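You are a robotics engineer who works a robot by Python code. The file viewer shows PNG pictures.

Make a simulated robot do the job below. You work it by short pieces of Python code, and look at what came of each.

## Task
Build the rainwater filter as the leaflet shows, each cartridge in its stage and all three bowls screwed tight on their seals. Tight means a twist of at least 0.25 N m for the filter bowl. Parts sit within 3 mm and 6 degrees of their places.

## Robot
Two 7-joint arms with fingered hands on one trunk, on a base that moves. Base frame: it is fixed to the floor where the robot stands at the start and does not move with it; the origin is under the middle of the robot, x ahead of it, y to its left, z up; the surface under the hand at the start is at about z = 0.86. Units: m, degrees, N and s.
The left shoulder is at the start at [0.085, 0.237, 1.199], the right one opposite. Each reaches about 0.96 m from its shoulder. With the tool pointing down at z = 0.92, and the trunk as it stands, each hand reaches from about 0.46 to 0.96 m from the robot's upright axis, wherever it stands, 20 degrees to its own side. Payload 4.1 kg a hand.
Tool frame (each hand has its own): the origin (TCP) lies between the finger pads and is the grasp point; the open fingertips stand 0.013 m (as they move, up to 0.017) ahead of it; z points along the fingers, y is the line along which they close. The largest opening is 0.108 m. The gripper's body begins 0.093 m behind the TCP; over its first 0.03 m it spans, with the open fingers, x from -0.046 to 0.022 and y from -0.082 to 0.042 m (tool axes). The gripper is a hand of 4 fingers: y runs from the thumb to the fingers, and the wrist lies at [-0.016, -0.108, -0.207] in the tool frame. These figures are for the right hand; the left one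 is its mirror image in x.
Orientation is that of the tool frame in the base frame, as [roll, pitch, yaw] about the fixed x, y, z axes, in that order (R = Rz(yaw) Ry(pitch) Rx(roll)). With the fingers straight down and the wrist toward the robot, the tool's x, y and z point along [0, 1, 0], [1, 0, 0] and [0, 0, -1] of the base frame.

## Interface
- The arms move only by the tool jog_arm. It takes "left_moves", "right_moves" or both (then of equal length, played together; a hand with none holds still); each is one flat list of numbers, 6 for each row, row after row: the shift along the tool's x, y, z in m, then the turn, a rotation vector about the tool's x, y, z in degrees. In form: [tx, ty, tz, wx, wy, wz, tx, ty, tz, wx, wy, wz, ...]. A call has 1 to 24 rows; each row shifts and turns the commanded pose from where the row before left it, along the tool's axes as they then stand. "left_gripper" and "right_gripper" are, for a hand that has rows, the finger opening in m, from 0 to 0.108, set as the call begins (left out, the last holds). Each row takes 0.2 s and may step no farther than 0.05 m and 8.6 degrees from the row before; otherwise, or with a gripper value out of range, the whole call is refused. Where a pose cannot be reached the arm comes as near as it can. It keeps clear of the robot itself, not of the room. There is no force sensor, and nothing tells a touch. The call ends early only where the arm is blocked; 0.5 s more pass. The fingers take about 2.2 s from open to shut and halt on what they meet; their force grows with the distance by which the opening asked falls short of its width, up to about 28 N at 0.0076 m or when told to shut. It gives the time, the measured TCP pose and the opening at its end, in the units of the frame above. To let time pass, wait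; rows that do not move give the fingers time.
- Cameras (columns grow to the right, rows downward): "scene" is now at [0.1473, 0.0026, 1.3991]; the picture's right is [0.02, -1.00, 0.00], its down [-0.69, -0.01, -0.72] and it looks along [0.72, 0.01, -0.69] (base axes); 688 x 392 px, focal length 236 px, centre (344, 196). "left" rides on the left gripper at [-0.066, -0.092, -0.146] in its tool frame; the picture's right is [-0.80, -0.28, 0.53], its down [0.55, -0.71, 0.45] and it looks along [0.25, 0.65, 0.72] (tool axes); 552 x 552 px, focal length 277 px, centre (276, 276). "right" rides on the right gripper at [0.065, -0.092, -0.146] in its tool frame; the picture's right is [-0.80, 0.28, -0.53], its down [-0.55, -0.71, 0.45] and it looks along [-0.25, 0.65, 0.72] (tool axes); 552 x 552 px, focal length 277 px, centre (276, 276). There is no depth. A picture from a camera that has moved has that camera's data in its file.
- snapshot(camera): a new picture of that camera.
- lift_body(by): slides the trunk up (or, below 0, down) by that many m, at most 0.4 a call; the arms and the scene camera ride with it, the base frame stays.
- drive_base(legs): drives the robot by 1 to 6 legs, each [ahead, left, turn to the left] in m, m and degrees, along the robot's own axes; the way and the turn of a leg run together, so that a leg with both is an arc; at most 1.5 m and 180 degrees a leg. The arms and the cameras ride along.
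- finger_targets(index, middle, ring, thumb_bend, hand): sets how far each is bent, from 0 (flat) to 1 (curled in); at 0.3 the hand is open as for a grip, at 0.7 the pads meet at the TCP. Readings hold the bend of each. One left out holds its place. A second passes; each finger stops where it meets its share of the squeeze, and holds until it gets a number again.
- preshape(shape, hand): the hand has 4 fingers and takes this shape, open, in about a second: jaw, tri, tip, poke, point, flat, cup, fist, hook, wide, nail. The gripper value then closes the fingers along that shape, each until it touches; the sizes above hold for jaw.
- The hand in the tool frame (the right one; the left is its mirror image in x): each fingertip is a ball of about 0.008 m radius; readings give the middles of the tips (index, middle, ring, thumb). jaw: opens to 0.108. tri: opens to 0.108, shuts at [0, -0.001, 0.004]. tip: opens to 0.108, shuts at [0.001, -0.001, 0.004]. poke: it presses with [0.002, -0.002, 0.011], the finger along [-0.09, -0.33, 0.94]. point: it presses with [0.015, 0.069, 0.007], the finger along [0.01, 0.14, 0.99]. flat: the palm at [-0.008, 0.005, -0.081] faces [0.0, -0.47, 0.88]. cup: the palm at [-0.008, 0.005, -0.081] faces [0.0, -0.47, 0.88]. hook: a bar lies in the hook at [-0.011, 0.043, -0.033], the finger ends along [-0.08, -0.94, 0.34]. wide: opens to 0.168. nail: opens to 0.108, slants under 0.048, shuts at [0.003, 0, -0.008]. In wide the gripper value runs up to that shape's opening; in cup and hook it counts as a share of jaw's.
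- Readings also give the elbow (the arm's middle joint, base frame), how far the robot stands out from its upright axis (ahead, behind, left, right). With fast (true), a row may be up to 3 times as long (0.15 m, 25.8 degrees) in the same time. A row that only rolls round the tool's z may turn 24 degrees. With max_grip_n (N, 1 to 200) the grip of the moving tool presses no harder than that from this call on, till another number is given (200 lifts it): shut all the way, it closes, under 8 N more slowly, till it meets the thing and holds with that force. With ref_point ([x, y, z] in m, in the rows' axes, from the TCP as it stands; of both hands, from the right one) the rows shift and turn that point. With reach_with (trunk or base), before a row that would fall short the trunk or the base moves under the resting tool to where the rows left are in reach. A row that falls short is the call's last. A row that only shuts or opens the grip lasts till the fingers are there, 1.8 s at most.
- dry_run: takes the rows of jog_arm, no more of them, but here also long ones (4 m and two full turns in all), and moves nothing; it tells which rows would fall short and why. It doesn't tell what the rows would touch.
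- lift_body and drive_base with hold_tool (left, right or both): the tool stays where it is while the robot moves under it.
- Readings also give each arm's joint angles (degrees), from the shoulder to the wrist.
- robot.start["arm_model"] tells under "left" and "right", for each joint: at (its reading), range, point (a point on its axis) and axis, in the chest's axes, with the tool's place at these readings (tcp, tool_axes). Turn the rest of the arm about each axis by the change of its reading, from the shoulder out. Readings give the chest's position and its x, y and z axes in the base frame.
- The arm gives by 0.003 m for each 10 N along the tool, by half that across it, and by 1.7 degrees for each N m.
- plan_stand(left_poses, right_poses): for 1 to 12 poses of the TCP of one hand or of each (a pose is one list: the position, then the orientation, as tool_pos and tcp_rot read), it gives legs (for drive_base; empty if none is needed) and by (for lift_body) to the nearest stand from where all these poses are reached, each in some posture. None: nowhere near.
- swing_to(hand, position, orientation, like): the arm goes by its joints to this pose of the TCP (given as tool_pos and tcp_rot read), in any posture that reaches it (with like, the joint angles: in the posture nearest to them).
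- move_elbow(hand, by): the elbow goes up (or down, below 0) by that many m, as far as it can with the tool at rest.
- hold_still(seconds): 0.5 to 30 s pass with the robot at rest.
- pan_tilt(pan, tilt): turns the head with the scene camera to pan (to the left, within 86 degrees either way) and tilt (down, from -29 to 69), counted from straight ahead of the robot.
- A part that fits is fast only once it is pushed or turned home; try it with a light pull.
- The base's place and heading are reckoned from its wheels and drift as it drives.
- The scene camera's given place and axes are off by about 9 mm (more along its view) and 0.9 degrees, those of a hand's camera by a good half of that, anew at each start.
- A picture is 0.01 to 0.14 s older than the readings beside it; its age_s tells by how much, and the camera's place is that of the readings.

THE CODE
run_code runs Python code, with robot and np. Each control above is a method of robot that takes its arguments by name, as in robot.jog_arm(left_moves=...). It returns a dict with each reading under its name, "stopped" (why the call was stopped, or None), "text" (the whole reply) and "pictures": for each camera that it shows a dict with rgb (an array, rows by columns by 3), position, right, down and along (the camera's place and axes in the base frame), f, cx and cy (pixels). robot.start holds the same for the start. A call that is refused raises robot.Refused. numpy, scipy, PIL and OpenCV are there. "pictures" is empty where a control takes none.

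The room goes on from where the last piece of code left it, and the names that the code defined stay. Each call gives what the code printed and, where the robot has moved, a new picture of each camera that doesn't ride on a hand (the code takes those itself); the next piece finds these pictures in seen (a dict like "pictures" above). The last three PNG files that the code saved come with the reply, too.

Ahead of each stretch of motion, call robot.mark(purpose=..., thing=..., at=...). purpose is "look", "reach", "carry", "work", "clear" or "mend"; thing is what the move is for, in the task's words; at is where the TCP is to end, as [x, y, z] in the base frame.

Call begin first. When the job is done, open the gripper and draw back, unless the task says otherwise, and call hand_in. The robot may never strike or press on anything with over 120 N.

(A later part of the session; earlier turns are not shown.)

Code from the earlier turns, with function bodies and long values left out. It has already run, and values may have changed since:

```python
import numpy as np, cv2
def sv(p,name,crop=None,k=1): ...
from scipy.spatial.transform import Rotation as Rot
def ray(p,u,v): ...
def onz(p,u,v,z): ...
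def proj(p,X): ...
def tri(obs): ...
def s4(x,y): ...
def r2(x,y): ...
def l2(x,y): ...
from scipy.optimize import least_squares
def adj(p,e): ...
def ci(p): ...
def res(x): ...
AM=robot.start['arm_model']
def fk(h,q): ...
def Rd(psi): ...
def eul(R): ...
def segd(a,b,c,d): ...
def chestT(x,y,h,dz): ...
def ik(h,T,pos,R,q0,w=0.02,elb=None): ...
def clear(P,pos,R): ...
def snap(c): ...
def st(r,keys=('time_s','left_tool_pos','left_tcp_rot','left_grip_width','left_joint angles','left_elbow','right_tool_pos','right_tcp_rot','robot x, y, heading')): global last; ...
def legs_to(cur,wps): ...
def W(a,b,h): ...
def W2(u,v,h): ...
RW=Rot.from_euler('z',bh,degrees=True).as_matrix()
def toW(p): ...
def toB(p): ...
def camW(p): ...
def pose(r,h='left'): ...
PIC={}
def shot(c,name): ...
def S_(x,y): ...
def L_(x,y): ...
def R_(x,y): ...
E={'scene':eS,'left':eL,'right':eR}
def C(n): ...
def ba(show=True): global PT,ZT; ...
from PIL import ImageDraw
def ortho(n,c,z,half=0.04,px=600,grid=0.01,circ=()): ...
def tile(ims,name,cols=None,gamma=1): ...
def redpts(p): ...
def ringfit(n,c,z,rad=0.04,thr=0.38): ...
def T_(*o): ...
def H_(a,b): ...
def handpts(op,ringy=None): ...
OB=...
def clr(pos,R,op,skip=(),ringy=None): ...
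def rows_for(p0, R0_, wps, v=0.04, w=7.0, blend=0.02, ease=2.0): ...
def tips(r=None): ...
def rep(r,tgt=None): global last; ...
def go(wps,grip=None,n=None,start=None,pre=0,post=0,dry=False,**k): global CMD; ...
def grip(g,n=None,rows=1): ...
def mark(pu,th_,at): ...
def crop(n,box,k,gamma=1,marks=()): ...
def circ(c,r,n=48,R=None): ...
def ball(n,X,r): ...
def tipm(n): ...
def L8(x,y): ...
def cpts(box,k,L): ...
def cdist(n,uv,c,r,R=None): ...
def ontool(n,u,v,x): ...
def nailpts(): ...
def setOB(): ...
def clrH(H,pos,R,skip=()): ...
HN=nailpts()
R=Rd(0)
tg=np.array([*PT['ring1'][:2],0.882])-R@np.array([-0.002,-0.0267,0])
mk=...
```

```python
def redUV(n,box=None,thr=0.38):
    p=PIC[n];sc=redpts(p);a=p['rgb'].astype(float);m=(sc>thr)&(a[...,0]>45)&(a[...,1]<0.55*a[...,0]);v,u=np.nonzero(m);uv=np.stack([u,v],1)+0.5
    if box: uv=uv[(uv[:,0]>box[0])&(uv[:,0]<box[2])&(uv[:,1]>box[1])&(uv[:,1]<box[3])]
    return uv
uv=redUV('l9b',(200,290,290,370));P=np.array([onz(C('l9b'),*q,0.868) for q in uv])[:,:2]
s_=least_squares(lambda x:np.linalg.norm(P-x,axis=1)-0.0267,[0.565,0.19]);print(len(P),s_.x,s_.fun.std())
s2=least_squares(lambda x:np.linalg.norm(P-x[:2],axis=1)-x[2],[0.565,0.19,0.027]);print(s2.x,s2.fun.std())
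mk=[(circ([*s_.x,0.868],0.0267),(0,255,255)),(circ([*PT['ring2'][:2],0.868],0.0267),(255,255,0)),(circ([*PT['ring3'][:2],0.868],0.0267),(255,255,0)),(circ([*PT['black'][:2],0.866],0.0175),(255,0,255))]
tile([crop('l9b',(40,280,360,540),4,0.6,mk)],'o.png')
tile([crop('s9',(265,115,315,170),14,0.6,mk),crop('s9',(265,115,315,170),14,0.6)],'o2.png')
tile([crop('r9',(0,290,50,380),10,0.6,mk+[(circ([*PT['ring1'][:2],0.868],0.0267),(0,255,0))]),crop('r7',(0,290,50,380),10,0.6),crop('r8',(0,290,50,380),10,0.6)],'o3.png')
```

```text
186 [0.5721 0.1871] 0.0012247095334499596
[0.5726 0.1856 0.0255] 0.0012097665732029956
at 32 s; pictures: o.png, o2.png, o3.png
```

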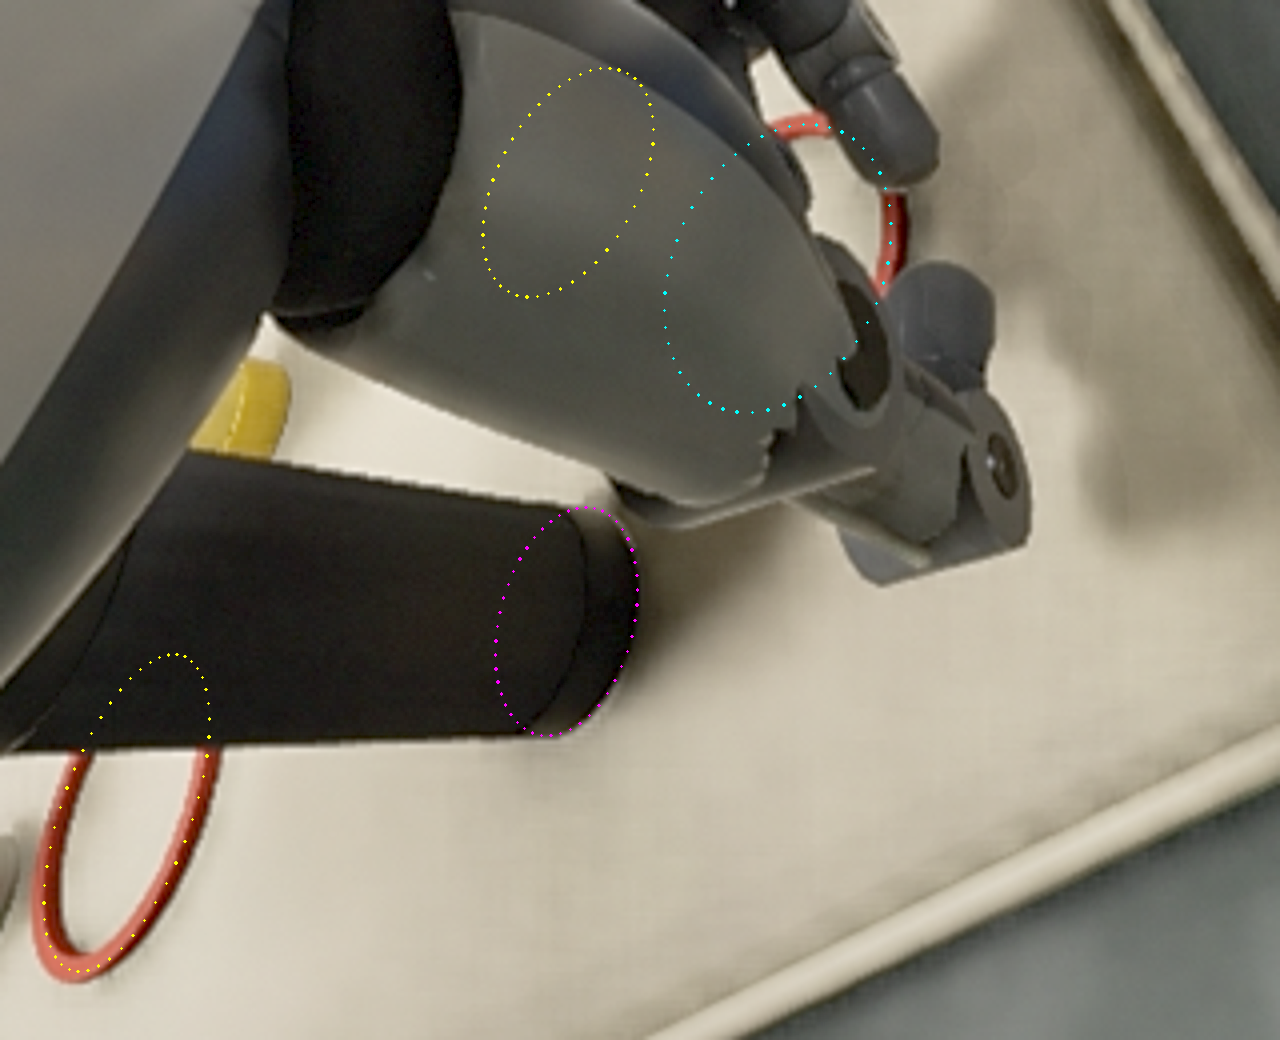

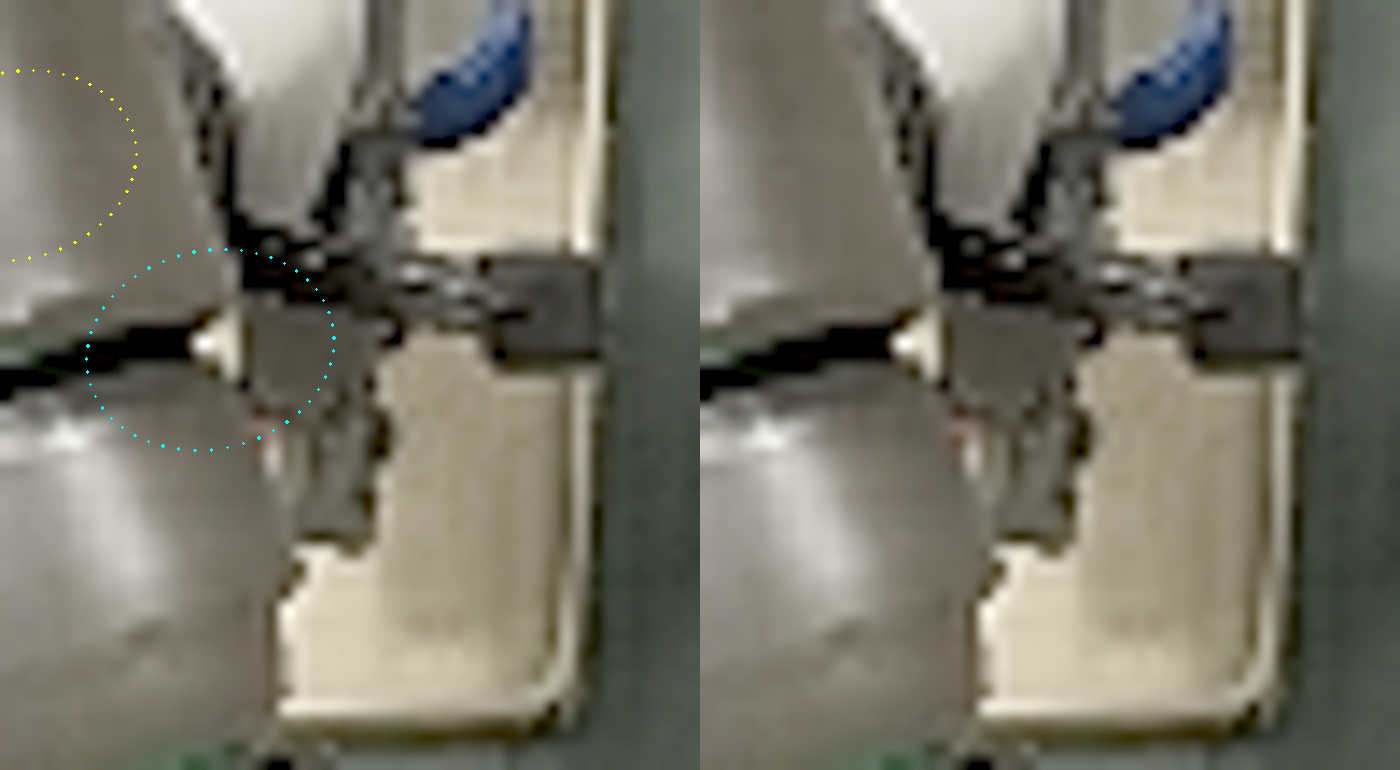

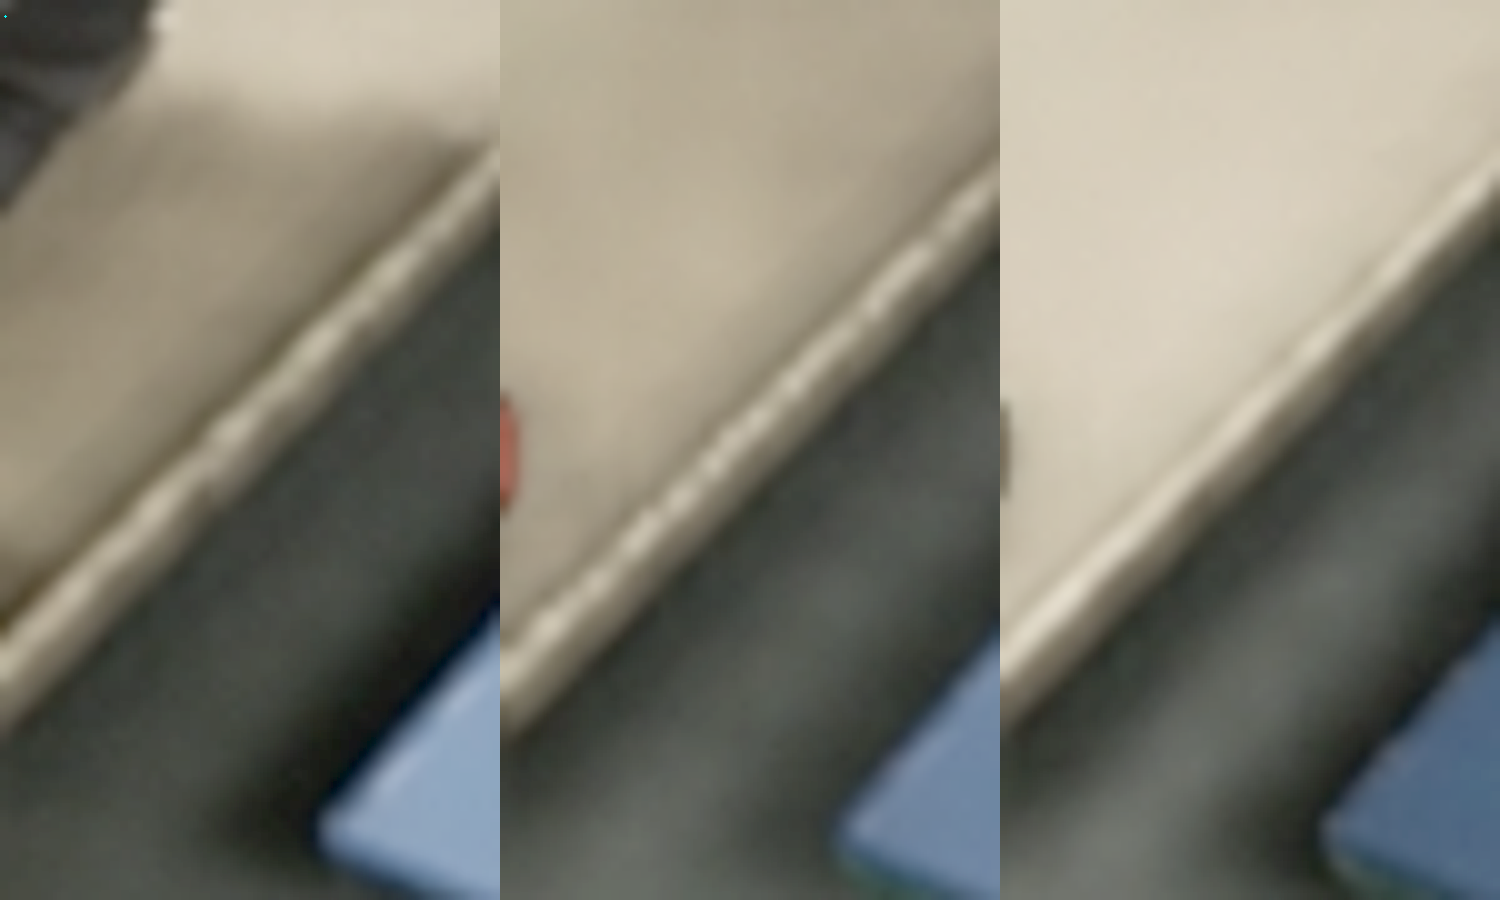

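```python
def ringxy(n,c0,z=0.868,box=None,tol=0.012):
    uv=redUV(n,box);P=np.array([onz(C(n),*q,z) for q in uv])[:,:2];c=np.array(c0[:2])
    for t in (tol,0.005):
        Q=P[abs(np.linalg.norm(P-c,axis=1)-0.0267)<t]
        s_=least_squares(lambda x:np.linalg.norm(Q-x,axis=1)-0.0267,c,loss='soft_l1',f_scale=0.002);c=s_.x
    print('ring',n,c,len(Q),round(s_.fun.std(),4));return c
shot('left','l9c');c1=ringxy('l9c',[0.572,0.187]);ringxy('l9b',c1)
print(ringxy('l9c',PT['ring3']))
for sg,nm in((1,'index in'),):
    print(nm,[(ps,*clrH(HN,np.array([*c1,0.866])-sg*0.0267*Rd(ps)[:,1],Rd(ps))) for ps in range(-40,81,10)])
tile([crop('l9',(200,280,320,380),6,0.7),crop('l9c',(200,280,320,380),6,0.7)],'o.png')
```

```text
ring l9c [0.572  0.1871] 182 0.0012
ring l9b [0.5721 0.1871] 186 0.0012
ring l9c [0.5437 0.3718] 675 0.0021
[0.5437 0.3718]
index in [(-40, -20, 'black'), (-30, -9, 'black'), (-20, -3, 'black'), (-10, -3, 'black'), (0, 0, 'black'), (10, 5, 'black'), (20, 8, 'black'), (30, 9, 'black'), (40, 11, 'black'), (50, 12, 'rimR11'), (60, 4, 'rimR13'), (70, -1, 'rimR16'), (80, -4, 'rimR18')]
at 32 s; pictures: o.png
```

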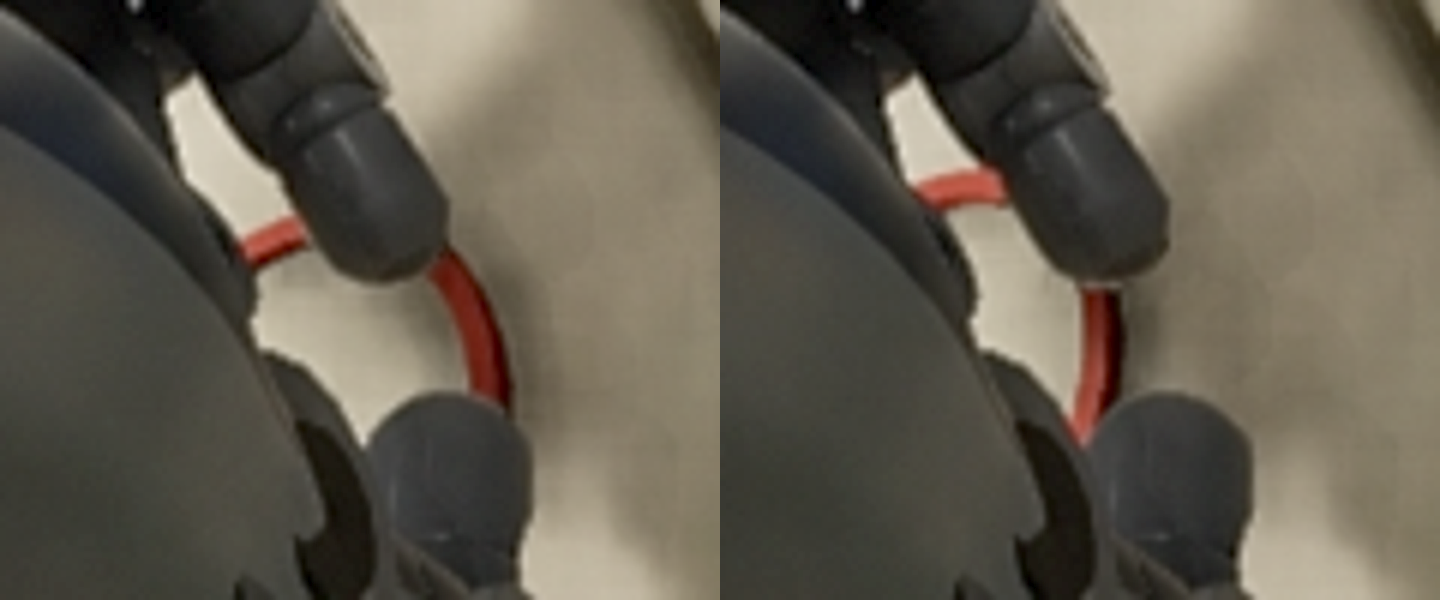

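```python
R=Rd(38);tg=np.array([*c1,0.880])-R@np.array([-0.002,0.0267,0])
go([(tg,R)],v=0.015,w=6,dry=True)
mark('mend','seal ring',tg-[0,0,0.013])
go([(tg,R)],v=0.015,w=6)
shot('left','l10');c1b=ringxy('l10',c1)
for z in (0.866,0.868,0.870): ringxy('l10',c1,z);ringxy('l9c',c1,z)
tile([crop('l10',(180,220,400,440),5,0.7,tipm('l10')+[(circ([*c1,0.868],0.0267),(0,255,255))])],'o.png')
```

```text
every row is in reach
left fingertips at the last pose, as now bent (base frame): [[0.696, 0.031, 0.889], [0.718, 0.033, 0.932], [0.731, 0.021, 0.94], [0.722, 0.048, 0.89]]
t 33.8 stop None p [0.5469 0.1729 0.8825] rpy [179.8  -0.1 128.3] grip 0.0157 q [26.0, 27.5, -51.8, 116.3, -0.1, -111.9, 92.8] elb [0.264 0.383 0.985] err [-2.9  0.6  2.5] [ 0.2 -0.1  0.3]
ring l10 [0.5716 0.1852] 921 0.0012
ring l10 [0.5722 0.1864] 921 0.0012
ring l9c [0.5736 0.1881] 182 0.0012
ring l10 [0.5716 0.1852] 921 0.0012
ring l9c [0.572  0.1871] 182 0.0012
ring l10 [0.5709 0.1839] 921 0.0012
ring l9c [0.5705 0.1862] 182 0.0012
at 34 s; pictures: scene, o.png
```

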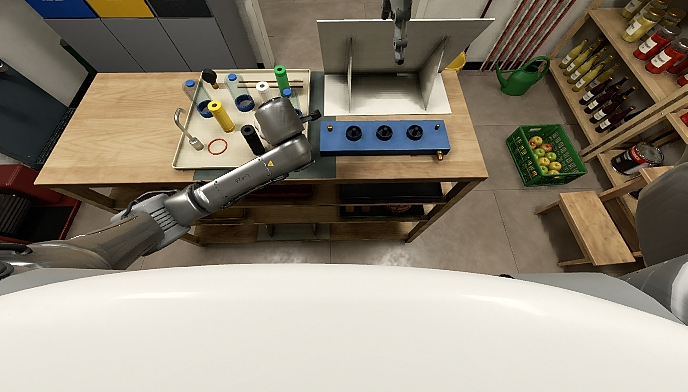

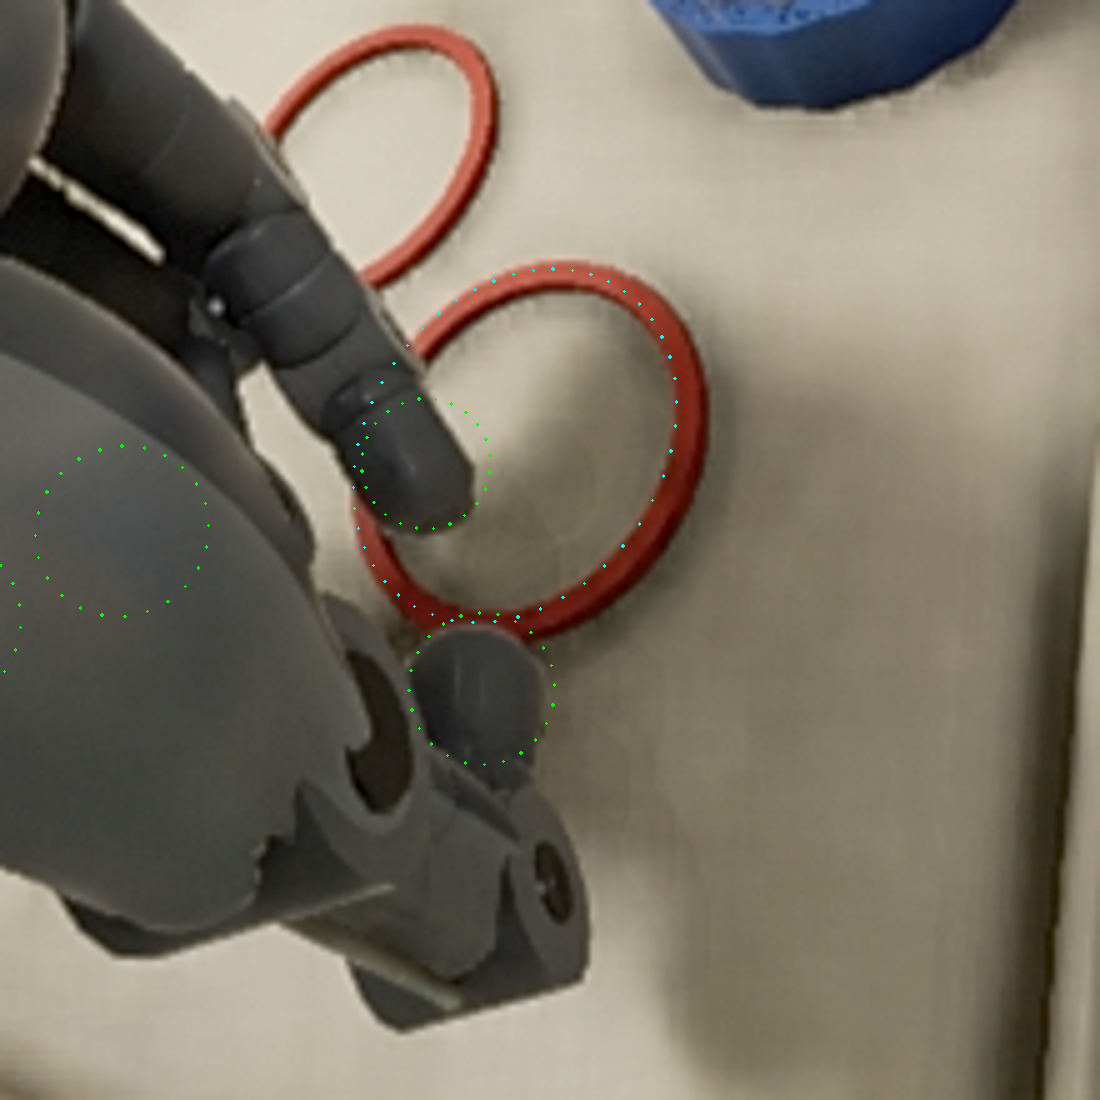

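```python
R=Rd(38);tg=np.array([*c1b,0.866])-R@np.array([-0.002,0.0267,0])
mark('reach','seal ring',tg)
go([(tg,R)],v=0.006,ease=1)
print(tips())
shot('left','l11');c1c=ringxy('l11',c1b)
p,R_l=pose(last);print('ring in tool',R_l.T@(np.array([*c1c,0.868])-p))
tile([crop('l11',(200,240,380,420),6,0.6,tipm('l11'))],'o.png')
```

```text
t 34.9 stop None p [0.5511 0.1705 0.8639] rpy [179.7  -0.1 128.2] grip 0.0158 q [25.4, 27.1, -52.7, 113.8, -1.0, -109.3, 93.3] elb [0.263 0.38  0.985] err [ 1.8  0.2 -2.1] [ 0.26 -0.17  0.2 ]
[[-0.0021  0.0147 -0.0086]
 [ 0.0106 -0.0042 -0.0511]
 [ 0.0275 -0.0078 -0.0593]
 [-0.0004 -0.0156 -0.0092]]
ring l11 [0.5706 0.1836] 849 0.0013
ring in tool [-0.0017  0.0234 -0.004 ]
at 35 s; pictures: scene, o.png
```

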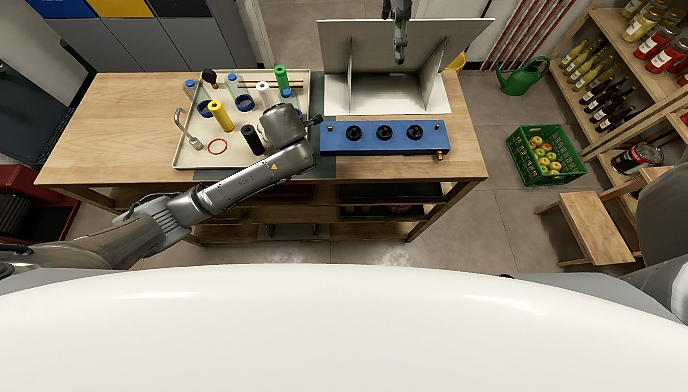

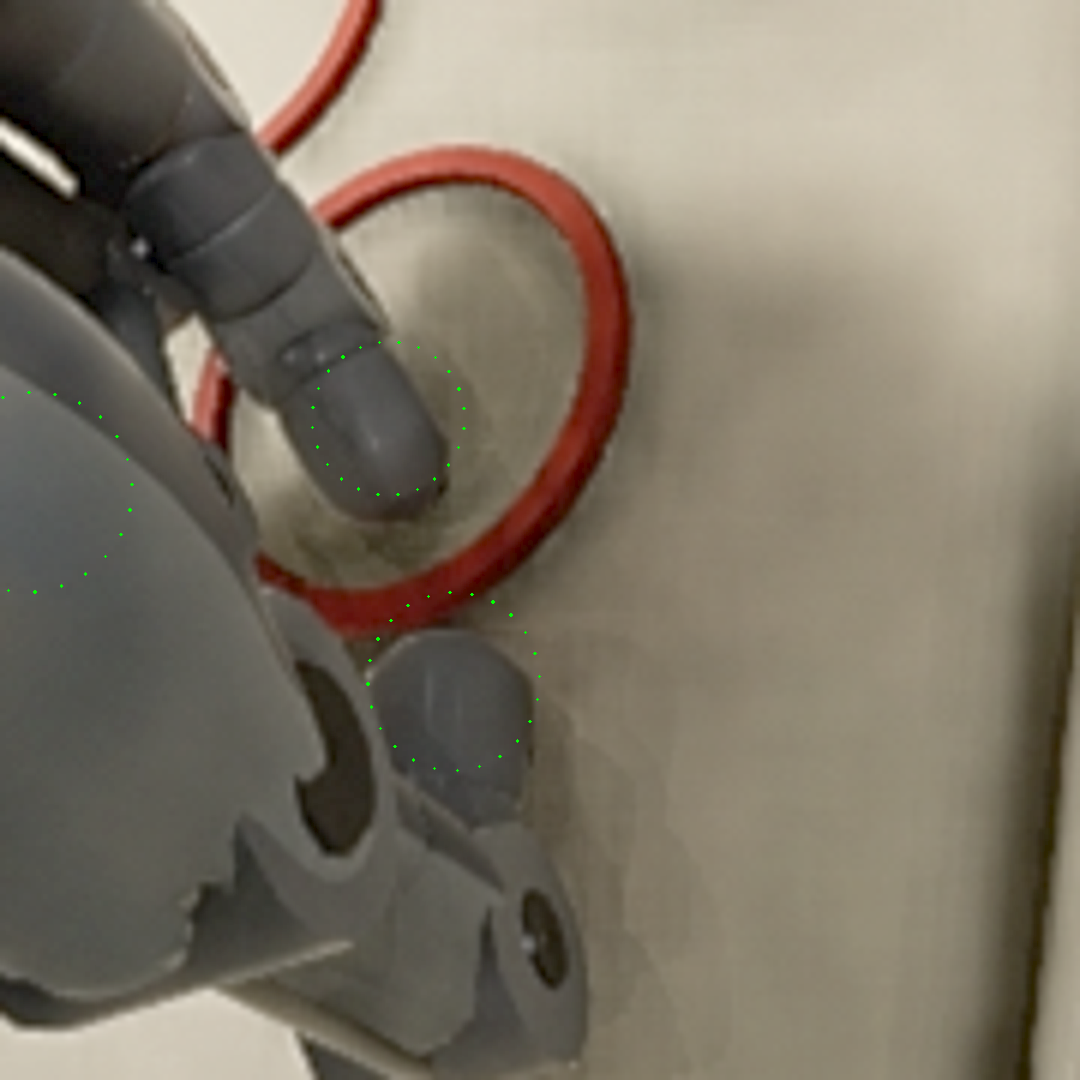

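```python
def camtool(n):
    p,R=PIC[n]['pose'];q=PIC[n];Rm=np.stack([q['right'],q['down'],q['along']],1)
    return R.T@(q['position']-p),R.T@Rm
for n in ('l7','l8','l9','l9b','l9c','l10','l11'):
    a,b_=camtool(n);print(n,a,np.degrees(Rot.from_matrix(b_@camtool('l7')[1].T).as_rotvec()).round(2),PIC[n]['position'])
shot('left','l11b');print(camtool('l11b')[0],PIC['l11b']['position'])
r=robot.snapshot(camera='left');print(r['text'],r['taken'])
```

```text
l7 [-0.0664 -0.092  -0.1457] [-0. -0. -0.] [0.4986 0.2665 1.3596]
l8 [-0.0674 -0.0924 -0.1464] [ 0.07  0.14 -0.16] [0.4439 0.0909 1.131 ]
l9 [-0.0662 -0.0918 -0.146 ] [ 0.01  0.16 -0.21] [0.4587 0.0788 1.0283]
l9b [-0.066  -0.0917 -0.146 ] [ 0.01  0.16 -0.2 ] [0.4588 0.079  1.0283]
l9c [-0.066  -0.0917 -0.146 ] [ 0.01  0.16 -0.2 ] [0.4588 0.079  1.0283]
l10 [-0.0654 -0.09   -0.1457] [0.22 0.08 0.02] [0.5166 0.0652 1.0278]
l11 [-0.0658 -0.093  -0.1469] [ 0.23  0.09 -0.05] [0.5183 0.0606 1.0102]
[-0.0658 -0.093  -0.1469] [0.5183 0.0606 1.0102]
taken
at 35 s; pictures: none, as the robot has not moved
```

```python
def nudge(d,grip=None,n=None,rows=1,rot=None,post=0):
    global CMD
    p,R=CMD;R2=R if rot is None else Rot.from_rotvec(np.radians(rot)).as_matrix()@R
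    rs=rows_for(p,R,[(p+d,R2)],v=max(np.linalg.norm(d),1e-6)/rows*1.0001,w=(8 if rot is None else max(np.linalg.norm(rot)/rows*1.0001,1e-3)),ease=0,blend=0)
    rs=np.vstack([rs,np.zeros((post,6))])
    kw=dict(left_moves=[float(x) for x in rs.ravel()])
    if grip is not None: kw['left_gripper']=float(grip)
    if n is not None: kw['max_grip_n']=n
    p_before=pose(last)[0];r=robot.jog_arm(**kw);CMD=(p+d,R2);rep(r,CMD);print('moved',((pose(r)[0]-p_before)*1000).round(1),'tips',tips()[[0,3]].ravel());return r
nudge(np.array([0,0,-0.0025]))
shot('left','l12');ringxy('l12',c1b,0.865);print(PIC['l12']['position']-PIC['l11']['position'])
tile([crop('l11',(220,260,340,380),6,0.6),crop('l12',(220,260,340,380),6,0.6)],'o.png')
```

```text
t 35.6 stop None p [0.5515 0.1705 0.8638] rpy [179.7   0.1 128.2] grip 0.0154 q [25.4, 27.0, -52.7, 113.6, -1.2, -109.1, 93.4] elb [0.263 0.38  0.985] err [2.2 0.2 0.3] [ 0.11 -0.3   0.2 ]
moved [ 0.4  0.  -0.1] tips [-0.0021  0.0147 -0.0086 -0.0004 -0.0156 -0.0092]
ring l12 [0.5736 0.1865] 796 0.0012
[ 0.0017  0.0013 -0.0004]
at 36 s; pictures: scene, o.png
```

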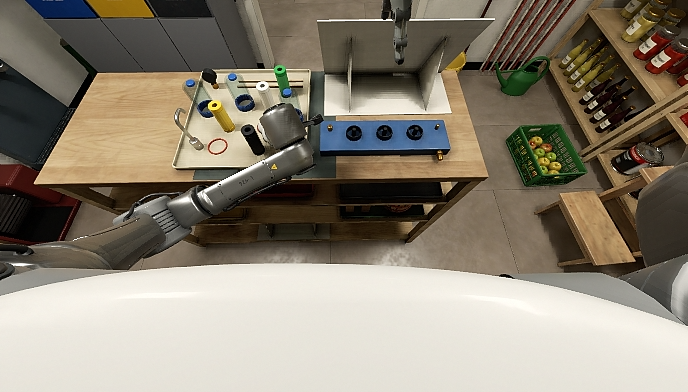

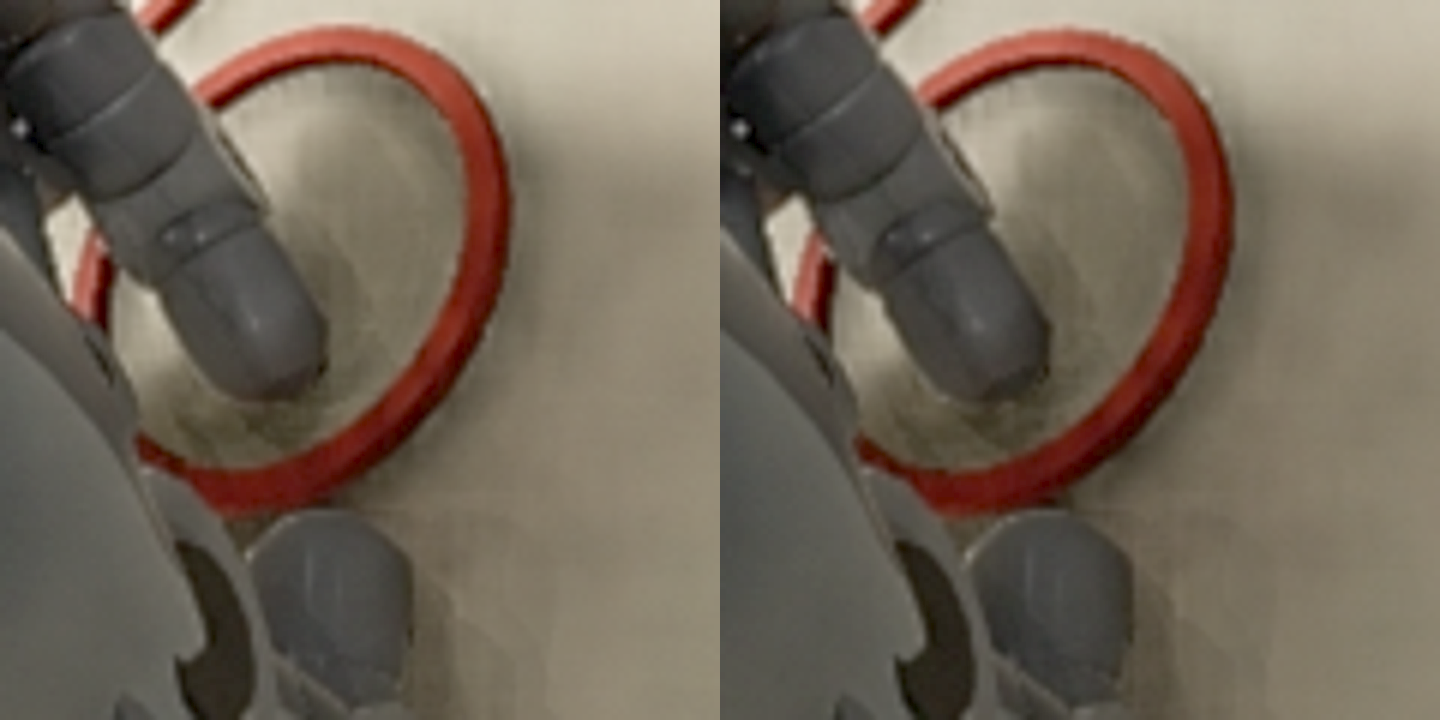

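```python
CT_p=np.mean([camtool(n)[0] for n in('l7','l8','l9b','l10','l11','l12')],0);CT_R=Rot.from_matrix([camtool(n)[1] for n in('l7','l8','l9b','l10','l11','l12')]).mean().as_matrix()
print(CT_p,CT_R.T)
def CT(n):
    # calibrated camera in the tool frame
    q=dict(PIC[n]);q['position']=CT_p;q['right'],q['down'],q['along']=CT_R.T;return adj(q,E['left'])
def redness(n):
    a=PIC[n]['rgb'].astype(np.float32);return (a[...,0]-a[...,1])/(a[...,0]+a[...,1]+20)
from scipy.ndimage import map_coordinates
def band(n,cam,c,R=None,Rm=0.0268,w=0.007):
    # centre line of the red band, by profiles across it
    q=proj(cam,circ(c,Rm,120,R));t=np.roll(q,-1,0)-np.roll(q,1,0);t/=np.linalg.norm(t,axis=1)[:,None];nn=np.stack([t[:,1],-t[:,0]],1)
    W=w*cam['f']/((np.array(c)-cam['position'])@cam['along']);s=np.linspace(-W,W,61);G=PIC[n]['rgb'].astype(np.float32);Rr=redness(n);out=[]
    for a,b in zip(q,nn):
        uv=a+s[:,None]*b-0.5;g=map_coordinates(Rr,[uv[:,1],uv[:,0]],order=1)
        if g.max()<0.3 or g[0]>0.15 or g[-1]>0.15: continue
        m=np.nonzero(g>0.5*(g.max()+min(g[0],g[-1])))[0]
        out.append([*(a+b*(s[m[0]]+s[m[-1]])/2),(s[m[-1]]-s[m[0]])/W*w])
    out=np.array(out);return out[abs(out[:,2]-np.median(out[:,2]))<0.0015]
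def cd(cam,uv,c,r,R=None):
    q=proj(cam,circ(c,r,360,R));t=np.roll(q,-1,0)-np.roll(q,1,0);t/=np.linalg.norm(t,axis=1)[:,None]
    D=uv[:,None]-q[None];i=np.argmin((D**2).sum(-1),1);d=D[np.arange(len(uv)),i]
    return d[:,0]*t[i,1]-d[:,1]*t[i,0]
def ring3d(n,cam,c,tilt=False,Rm=0.0268,t0=(0,0)):
    x=np.r_[c,t0]
    RR=lambda x:Rot.from_rotvec([x[3],x[4],0]).as_matrix()
    for it in range(2):
        B=band(n,cam,x[:3],RR(x))
        s=least_squares(lambda x:np.r_[cd(cam,B[:,:2],x[:3],Rm,RR(x)),x[3:]*(0.01 if tilt else 1000)],x,x_scale=[.001,.001,.001,.02,.02],loss='soft_l1',f_scale=0.4);x=s.x
    print(n,'centre',x[:3],'tilt',np.degrees(x[3:]).round(1),len(B),'rms',s.fun.std().round(2),'w',np.median(B[:,2]).round(4));return x
ring3d('l7',C('l7'),[*PT['ring3'][:2],0.867]);ring3d('l7',C('l7'),[*PT['ring2'][:2],0.867]);ring3d('l8',C('l8'),[0.5236,0.1465,0.866])
for n in('l10','l11','l12'): ring3d(n,C(n),[0.5725,0.186,0.866])
x=ring3d('l12',CT('l12'),[-0.002,0.026,-0.001]);x=ring3d('l12',CT('l12'),[-0.002,0.026,-0.001],True);x=ring3d('l11',CT('l11'),[-0.002,0.026,-0.001])
```

```text
[-0.0662 -0.0917 -0.1462] [[-0.7978 -0.2834  0.5322]
 [ 0.5492 -0.7058  0.4475]
 [ 0.2488  0.6493  0.7187]]
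l7 centre [0.5437 0.3731 0.8643] tilt [0. 0.] 120 rms 0.06 w 0.0047
l7 centre [0.6217 0.2368 0.8638] tilt [-0.  0.] 120 rms 0.07 w 0.0047
l8 centre [0.5236 0.1465 0.8658] tilt [0. 0.] 120 rms 0.08 w 0.0042
l10 centre [0.5721 0.1865 0.865 ] tilt [0. 0.] 95 rms 0.3 w 0.0042
l11 centre [0.5713 0.185  0.865 ] tilt [0. 0.] 80 rms 0.21 w 0.0044
l12 centre [0.5734 0.1862 0.8643] tilt [0. 0.] 79 rms 0.18 w 0.0042
l12 centre [-0.0013  0.0266  0.0001] tilt [0. 0.] 80 rms 0.19 w 0.0042
l12 centre [-0.0014  0.0262 -0.0003] tilt [0.4 0.1] 80 rms 0.18 w 0.0042
l11 centre [-0.0013  0.0267 -0.0002] tilt [0. 0.] 81 rms 0.22 w 0.0044
at 36 s; pictures: none, as the robot has not moved
```

```python
nudge(np.array([0,0,0.0012]),grip=0,n=5,post=1)
if last['left_grip_width']>0.006: grip(0)
shot('left','l13')
mark('carry','seal ring',[0.555,-0.21,0.92])
nudge(np.array([0,0,0.024]),rows=3)
shot('left','l14')
tile([crop('l13',(210,240,350,380),5,0.6),crop('l14',(210,240,350,380),5,0.6)],'o.png')
for n in('l13','l14'):
    try: xr=ring3d(n,CT(n),[-0.002,0.026,-0.001],True)
    except Exception as e: print(e)
```

```text
t 36.5 stop None p [0.551  0.1698 0.8639] rpy [179.8   0.  128.1] grip 0.0 q [25.4, 27.0, -52.6, 113.7, -1.0, -109.1, 93.3] elb [0.263 0.38  0.985] err [ 1.6 -0.5 -0.8] [ 0.12 -0.16  0.1 ]
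moved [-0.6 -0.7  0.1] tips [-0.0035  0.0088 -0.0081 -0.0025 -0.0075 -0.0092]
t 37.6 stop None p [0.5518 0.1699 0.8878] rpy [180.    0.  127.6] grip 0.0 q [26.5, 26.9, -51.1, 116.2, 0.1, -112.2, 91.6] elb [0.266 0.378 0.987] err [ 2.4 -0.4 -0.9] [-0.   0.  -0.4]
moved [ 0.8  0.1 23.9] tips [-0.0022  0.0073 -0.008  -0.0031 -0.0057 -0.0093]
l13 centre [-0.0007  0.0259 -0.0003] tilt [0.2 0.3] 63 rms 0.15 w 0.0042
l14 centre [0.0031 0.0298 0.0073] tilt [-1.4 17.2] 56 rms 0.28 w 0.0042
at 38 s; pictures: scene, o.png
```

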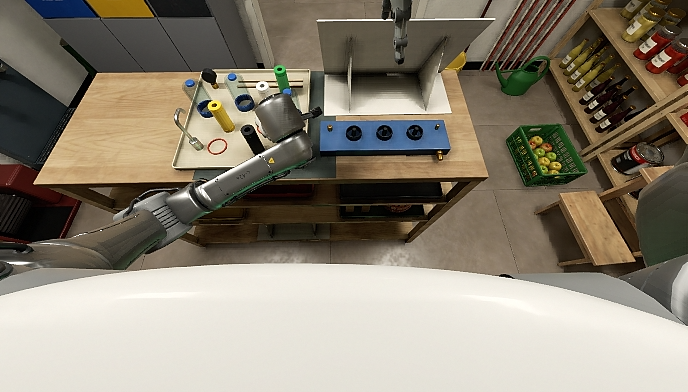

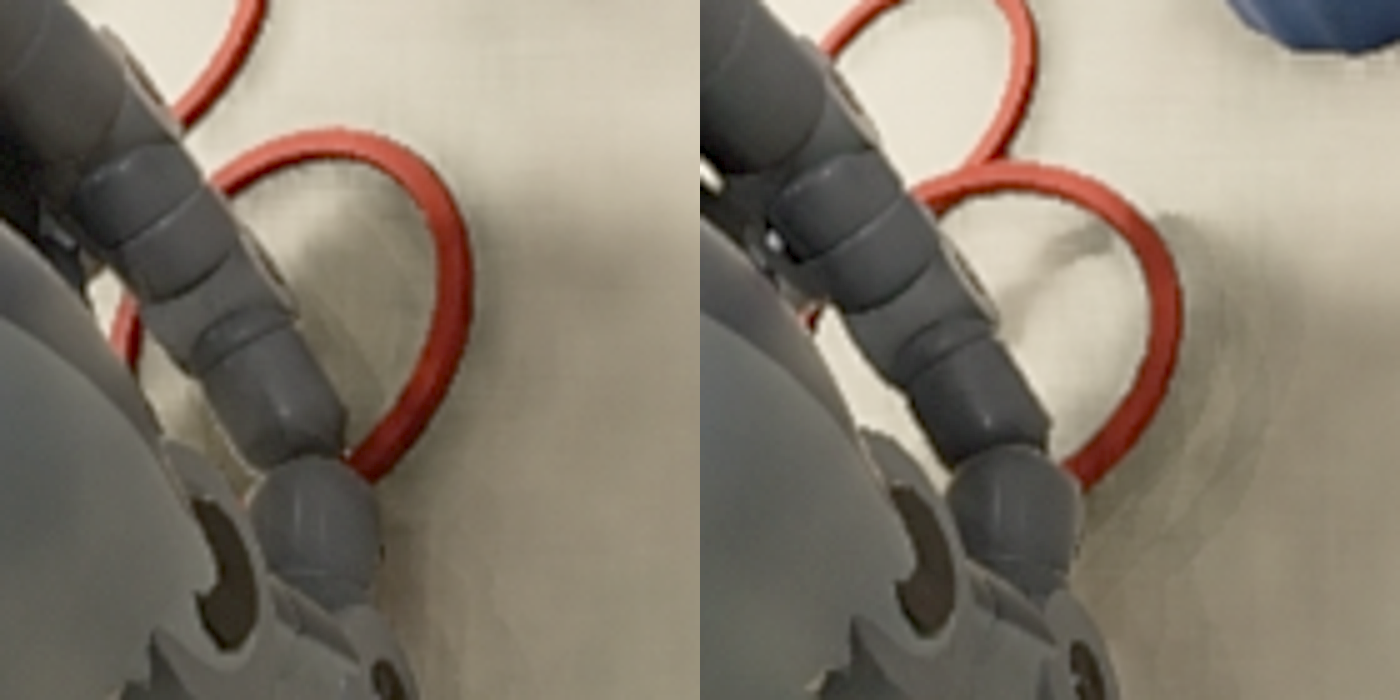

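```python
def heldring(n,x0=None,show=True,pin=(-0.002,0.0005,0.0),extra=None):
    cam=CT(n);pin=np.array(pin)
    def geo(x):
        R=Rot.from_rotvec(x[3:6]).as_matrix();return x[:3]+R@[0,0.0268,0],R
    x=np.r_[pin,0.2,0.2,0] if x0 is None else x0.copy()
    for it in range(3):
        B=band(n,cam,*geo(x),w=0.007)[:,:2]
        if extra is not None: B=np.vstack([B,np.repeat(extra,4,0)])
        s=least_squares(lambda x:np.r_[cd(cam,B,geo(x)[0],0.0268,geo(x)[1])/0.3,(x[:3]-pin)/0.0005],x,x_scale=[.001]*3+[.02]*3,loss='soft_l1');x=s.x
    c,R=geo(x);print(n,'pinch',x[:3],'rot',np.degrees(x[3:]).round(1),'centre',c,'normal',R[:,2],len(B),'rms',(s.fun[:-3].std()*0.3).round(2))
    return x,c,R
shot('left','l14b')
xh,ch,Rh=heldring('l14');xh,ch,Rh=heldring('l14b',xh,extra=np.array([[210+(812-700)/5,240+318/5]]))
p,R=pose(last)
def cropT(n,box,k,gamma,P):
    im=crop(n,box,k,gamma);d=ImageDraw.Draw(im)
    for u,v in (proj(CT(n),P)-box[:2])*k: d.ellipse([u-1.3,v-1.3,u+1.3,v+1.3],fill=(0,255,255))
    return im
tile([cropT('l14b',(210,240,350,380),7,0.6,circ(ch,0.0268,60,Rh))],'o.png')
```

```text
l14 pinch [-0.002  -0.0021  0.0004] rot [ 0.4 17.2 -6.8] centre [0.0012 0.0245 0.0001] normal [ 0.2952 -0.0244  0.9551] 52 rms 0.3
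l14b pinch [-0.0019  0.0003  0.0045] rot [-0.7 15.8 -8.8] centre [0.0021 0.0268 0.0036] normal [ 0.2722 -0.009   0.9622] 56 rms 0.31
at 38 s; pictures: o.png
```

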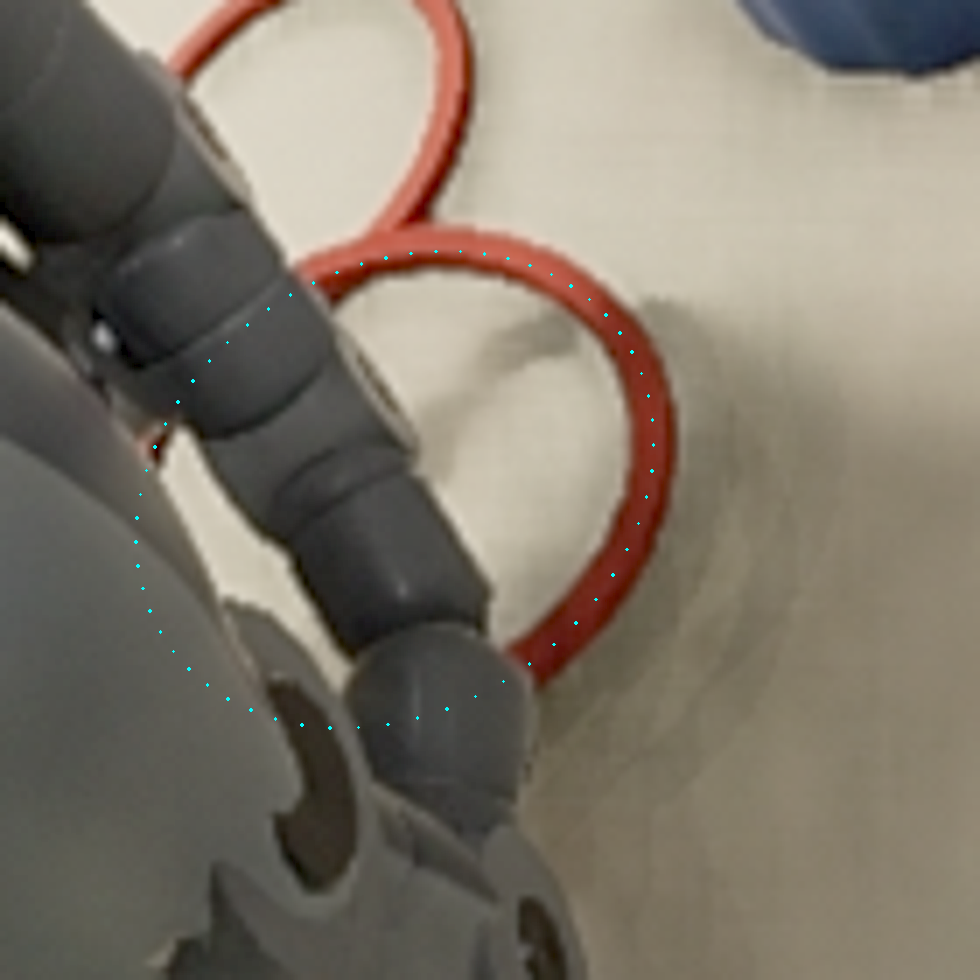

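```python
def chestW(r): return RW.T@np.array(r['chest axes']).T,toW(r['chest position'])
TC=chestW(last);print(TC)
qr=np.array(last['right_joint angles']);ql=np.array(last['left_joint angles'])
p_,R_r,P_,_=fk('left',ql);print(TC[0]@p_+TC[1],pose(last)[0])
crp,crR=camtool('r7')
mask=np.zeros((552,552),np.uint8);cv2.fillPoly(mask,[np.array([(552,225),(400,187),(355,195),(275,255),(295,300),(280,370),(232,430),(238,472),(300,455),(360,422),(425,350),(552,490)],np.int32)],1)
dist=cv2.distanceTransform((1-mask).astype(np.uint8),cv2.DIST_L2,3)
TP=np.array([[0.573,-0.035,0.90],[0.576,-0.123,0.90],[0.58,-0.214,0.90],[0.601,-0.282,0.90],[0.589,0.034,0.9],[0.573,-0.035,1.0],[0.58,-0.214,1.0],[0.601,-0.282,0.96]])
rng=np.random.default_rng(0);rg=np.array(AM['right']['range']);c_=[]
for i in range(60000):
    q=qr+rng.uniform(-1,1,7)*[70,40,45,50,50,50,65]
    if (q<rg[:,0]+6).any() or (q>rg[:,1]-6).any(): continue
    p,R,P,_=fk('right',q);p=TC[0]@p+TC[1];R=TC[0]@R
    if p[1]>-0.45 or p[2]<0.99 or p[2]>1.2 or R[2,2]>-0.4: continue
    P=P@TC[0].T+TC[1];cam=p+R@crp
    if cam[1]>-0.44 or P[5,1]>-0.45 or P[3,2]<1.05: continue
    Rm=R@crR;X=(TP-cam)@Rm
    if (X[:,2]<0.1).any(): continue
    uv=276+277*X[:,:2]/X[:,2:]
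    if uv.min()<15 or uv.max()>537: continue
    if dist[uv[:,1].astype(int),uv[:,0].astype(int)].min()<10: continue
    c_.append((X[:3,2].mean()+0.5*(cam[2]-1.0)+0.001*np.degrees(Rot.from_matrix(R@Rd(0).T).magnitude()),q,p,R,cam,P[3]))
c_.sort(key=lambda t:t[0]);print(len(c_))
for t in c_[:10]: print(round(t[0],3),t[1].round(),t[2],Rot.from_matrix(t[3]@Rd(0).T).as_rotvec(degrees=True).round(),t[4],t[5].round(2))
```

```text
(array([[ 0.9999, -0.0062,  0.0039],
       [ 0.0062,  0.9999, -0.0002],
       [-0.004 ,  0.0002,  1.    ]]), array([ 0.0075, -0.0014,  1.2894]))
[0.549  0.1681 0.89  ] [0.5518 0.1699 0.8878]
1
0.645 [  16.   77.  -16.   73.  -66.   71. -129.] [ 0.5751 -0.4844  1.0601] [ 59.  30. -49.] [ 0.5751 -0.5648  1.2239] [ 0.17 -0.61  1.21]
at 38 s; pictures: none, as the robot has not moved
```

```python
c_=[]
for i in range(150000):
    p=rng.uniform([0.4,-0.62,0.98],[0.68,-0.44,1.15]);rv=rng.uniform([-10,-50,-40],[75,30,60]);R=Rot.from_rotvec(rv,degrees=True).as_matrix()@Rd(0)
    cam=p+R@crp
    if cam[1]>-0.46: continue
    X=(TP-cam)@(R@crR)
    if (X[:,2]<0.1).any(): continue
    uv=276+277*X[:,:2]/X[:,2:]
    if uv.min()<15 or uv.max()>537: continue
    if dist[uv[:,1].astype(int),uv[:,0].astype(int)].min()<10: continue
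    c_.append((np.linalg.norm(TP[1]-cam)+0.3*(cam[2]-1.0)+0.002*np.linalg.norm(rv),rv,p,R,cam))
c_.sort(key=lambda t:t[0]);print(len(c_));k=0
for t in c_[:120]:
    q,e,P=ik('right',TC,t[2],t[3],qr)
    if e<0.5 and (np.minimum(q-rg[:,0],rg[:,1]-q)>8).all():
        print(round(t[0],3),t[1].round(),t[2],t[4],q.round(),P[3].round(2),P[5].round(2));k+=1
        if k>8: break
```

```text
48004
0.566 [ -1. -33.  39.] [ 0.5167 -0.446   0.9916] [ 0.3482 -0.4743  1.0554] [  35.  102.  -72.  105. -137.  -24. -152.] [ 0.13 -0.62  1.36] [ 0.35 -0.56  1.12]
0.568 [ 16. -23.  27.] [ 0.5037 -0.4429  0.9983] [ 0.3545 -0.4736  1.0987] [  47.  104.  -81.  106. -152.  -22. -113.] [ 0.14 -0.61  1.38] [ 0.36 -0.57  1.13]
0.573 [ -1. -34.  36.] [ 0.527  -0.461   1.0066] [ 0.3567 -0.4819  1.0685] [  37.  103.  -73.  104. -134.  -25. -151.] [ 0.13 -0.61  1.37] [ 0.36 -0.57  1.13]
0.574 [ 14. -25.  22.] [ 0.4639 -0.4473  1.0013] [ 0.3091 -0.4602  1.097 ] [  44.  109.  -87.  110. -127.  -25. -139.] [ 0.11 -0.61  1.4 ] [ 0.3  -0.56  1.13]
0.575 [ 12. -34.  34.] [ 0.5113 -0.4453  0.9924] [ 0.3467 -0.4858  1.0599] [  35.  101.  -74.  100. -139.  -34. -138.] [ 0.14 -0.62  1.35] [ 0.35 -0.58  1.1 ]
0.576 [ 10. -36.  37.] [ 0.565  -0.458   1.0045] [ 0.3989 -0.5031  1.0649] [  39.   96.  -71.   93. -149.  -33. -128.] [ 0.16 -0.61  1.33] [ 0.41 -0.6   1.11]
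0.577 [ 18. -26.  31.] [ 0.5373 -0.456   0.9971] [ 0.3846 -0.4998  1.0867] [  46.   99.  -79.   97. -155.  -30. -111.] [ 0.16 -0.61  1.35] [ 0.4  -0.6   1.12]
0.578 [ 12. -26.  33.] [ 0.5257 -0.4457  1.0141] [ 0.37   -0.48    1.1026] [  49.  103.  -80.  105. -155.  -23. -115.] [ 0.14 -0.61  1.38] [ 0.38 -0.57  1.14]
0.579 [  5. -36.  39.] [ 0.5615 -0.4781  0.9891] [ 0.3933 -0.5168  1.0482] [  37.   96.  -70.   92. -149.  -33. -134.] [ 0.16 -0.62  1.33] [ 0.4  -0.61  1.1 ]
at 38 s; pictures: none, as the robot has not moved
```

```python
k=0;c2=[t for t in c_ if t[1][1]>-8 and t[2][2]>1.03 and t[4][1]<-0.48]
for t in c2[:60]:
    q,e,P=ik('right',TC,t[2],t[3],qr)
    if e<0.5 and (np.minimum(q-rg[:,0],rg[:,1]-q)>8).all() and q[5]>12:
        print(round(t[0],3),t[1].round(),t[2],t[4],q.round(),P[3].round(2),P[5].round(2));k+=1
        if k>8: break
```

```text
at 38 s; pictures: none, as the robot has not moved
```

```python
k=0;c2=[t for t in c_ if t[1][1]>-3 and t[2][2]>1.03 and t[4][1]<-0.48 and t[2][0]>0.56]
print(len(c2))
for t in c2[:400:5]:
    q,e,P=ik('right',TC,t[2],t[3],qr)
    if e<0.5 and (np.minimum(q-rg[:,0],rg[:,1]-q)>5).all() and q[5]>8:
        print(round(t[0],3),t[1].round(),t[2],t[4],q.round(),P[3].round(2),P[5].round(2));k+=1
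        if k>8: break
```

```text
7129
at 38 s; pictures: none, as the robot has not moved
```

```python
for p,rv in [([0.55,-0.5,1.10],(0,0,0)),([0.55,-0.5,1.10],(20,0,0)),([0.6,-0.48,1.08],(25,10,-10)),([0.6,-0.48,1.08],(35,15,-20)),([0.62,-0.48,1.10],(25,5,0)),([0.58,-0.46,1.12],(30,10,-15)),([0.58,-0.46,1.10],(40,15,-25))]:
    R=Rot.from_rotvec(rv,degrees=True).as_matrix()@Rd(0);p=np.array(p);cam=p+R@crp;X=(TP-cam)@(R@crR);uv=276+277*X[:,:2]/X[:,2:]
    q,e,P=ik('right',TC,p,R,qr);print(p,rv,q.round(),round(e,1),P[3].round(2),cam.round(2),uv.round().astype(int).tolist())
```

```text
[ 0.55 -0.5   1.1 ] (0, 0, 0) [  57.  105.  -69.  102.  -86.   39. -164.] 0.0 [ 0.14 -0.61  1.4 ] [ 0.46 -0.44  1.24] [[-313, 94], [-175, 164], [-58, 223], [32, 249], [-397, 25], [-497, -76], [-104, 141], [25, 215]]
[ 0.55 -0.5   1.1 ] (20, 0, 0) [   4.   76.   10.   93.  -90.   66. -170.] 17.6 [ 0.12 -0.61  1.2 ] [ 0.46 -0.49  1.26] [[-96, 255], [-30, 278], [38, 302], [99, 309], [-131, 228], [-176, 188], [-4, 249], [86, 282]]
[ 0.6  -0.48  1.08] (25, 10, -10) [  23.   76.  -11.   80.  -87.   70. -164.] 0.0 [ 0.19 -0.6   1.22] [ 0.54 -0.47  1.25] [[-114, 322], [-39, 335], [38, 348], [103, 343], [-158, 298], [-246, 284], [-37, 319], [77, 327]]
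[ 0.6  -0.48  1.08] (35, 15, -20) [  23.   73.   -9.   76.  -85.   74. -155.] 0.0 [ 0.2 -0.6  1.2] [ 0.56 -0.5   1.26] [[-45, 381], [16, 380], [82, 377], [136, 361], [-84, 368], [-159, 377], [7, 371], [106, 355]]
[ 0.62 -0.48  1.1 ] (25, 5, 0) [  24.   72.   -5.   80.  -90.   71. -170.] 21.2 [ 0.21 -0.59  1.2 ] [ 0.54 -0.48  1.27] [[-83, 310], [-23, 332], [43, 354], [103, 358], [-113, 283], [-178, 262], [-17, 317], [82, 339]]
[ 0.58 -0.46  1.12] (30, 10, -15) [  19.   72.    2.   86.  -92.   78. -153.] 0.0 [ 0.18 -0.6   1.2 ] [ 0.53 -0.46  1.29] [[-34, 357], [29, 360], [95, 364], [149, 353], [-74, 341], [-125, 336], [42, 345], [129, 342]]
[ 0.58 -0.46  1.1 ] (40, 15, -25) [  17.   69.    3.   83.  -90.   79. -144.] 0.0 [ 0.18 -0.59  1.18] [ 0.54 -0.49  1.28] [[14, 395], [68, 388], [127, 379], [173, 359], [-22, 387], [-75, 397], [66, 376], [149, 354]]
at 38 s; pictures: none, as the robot has not moved
```

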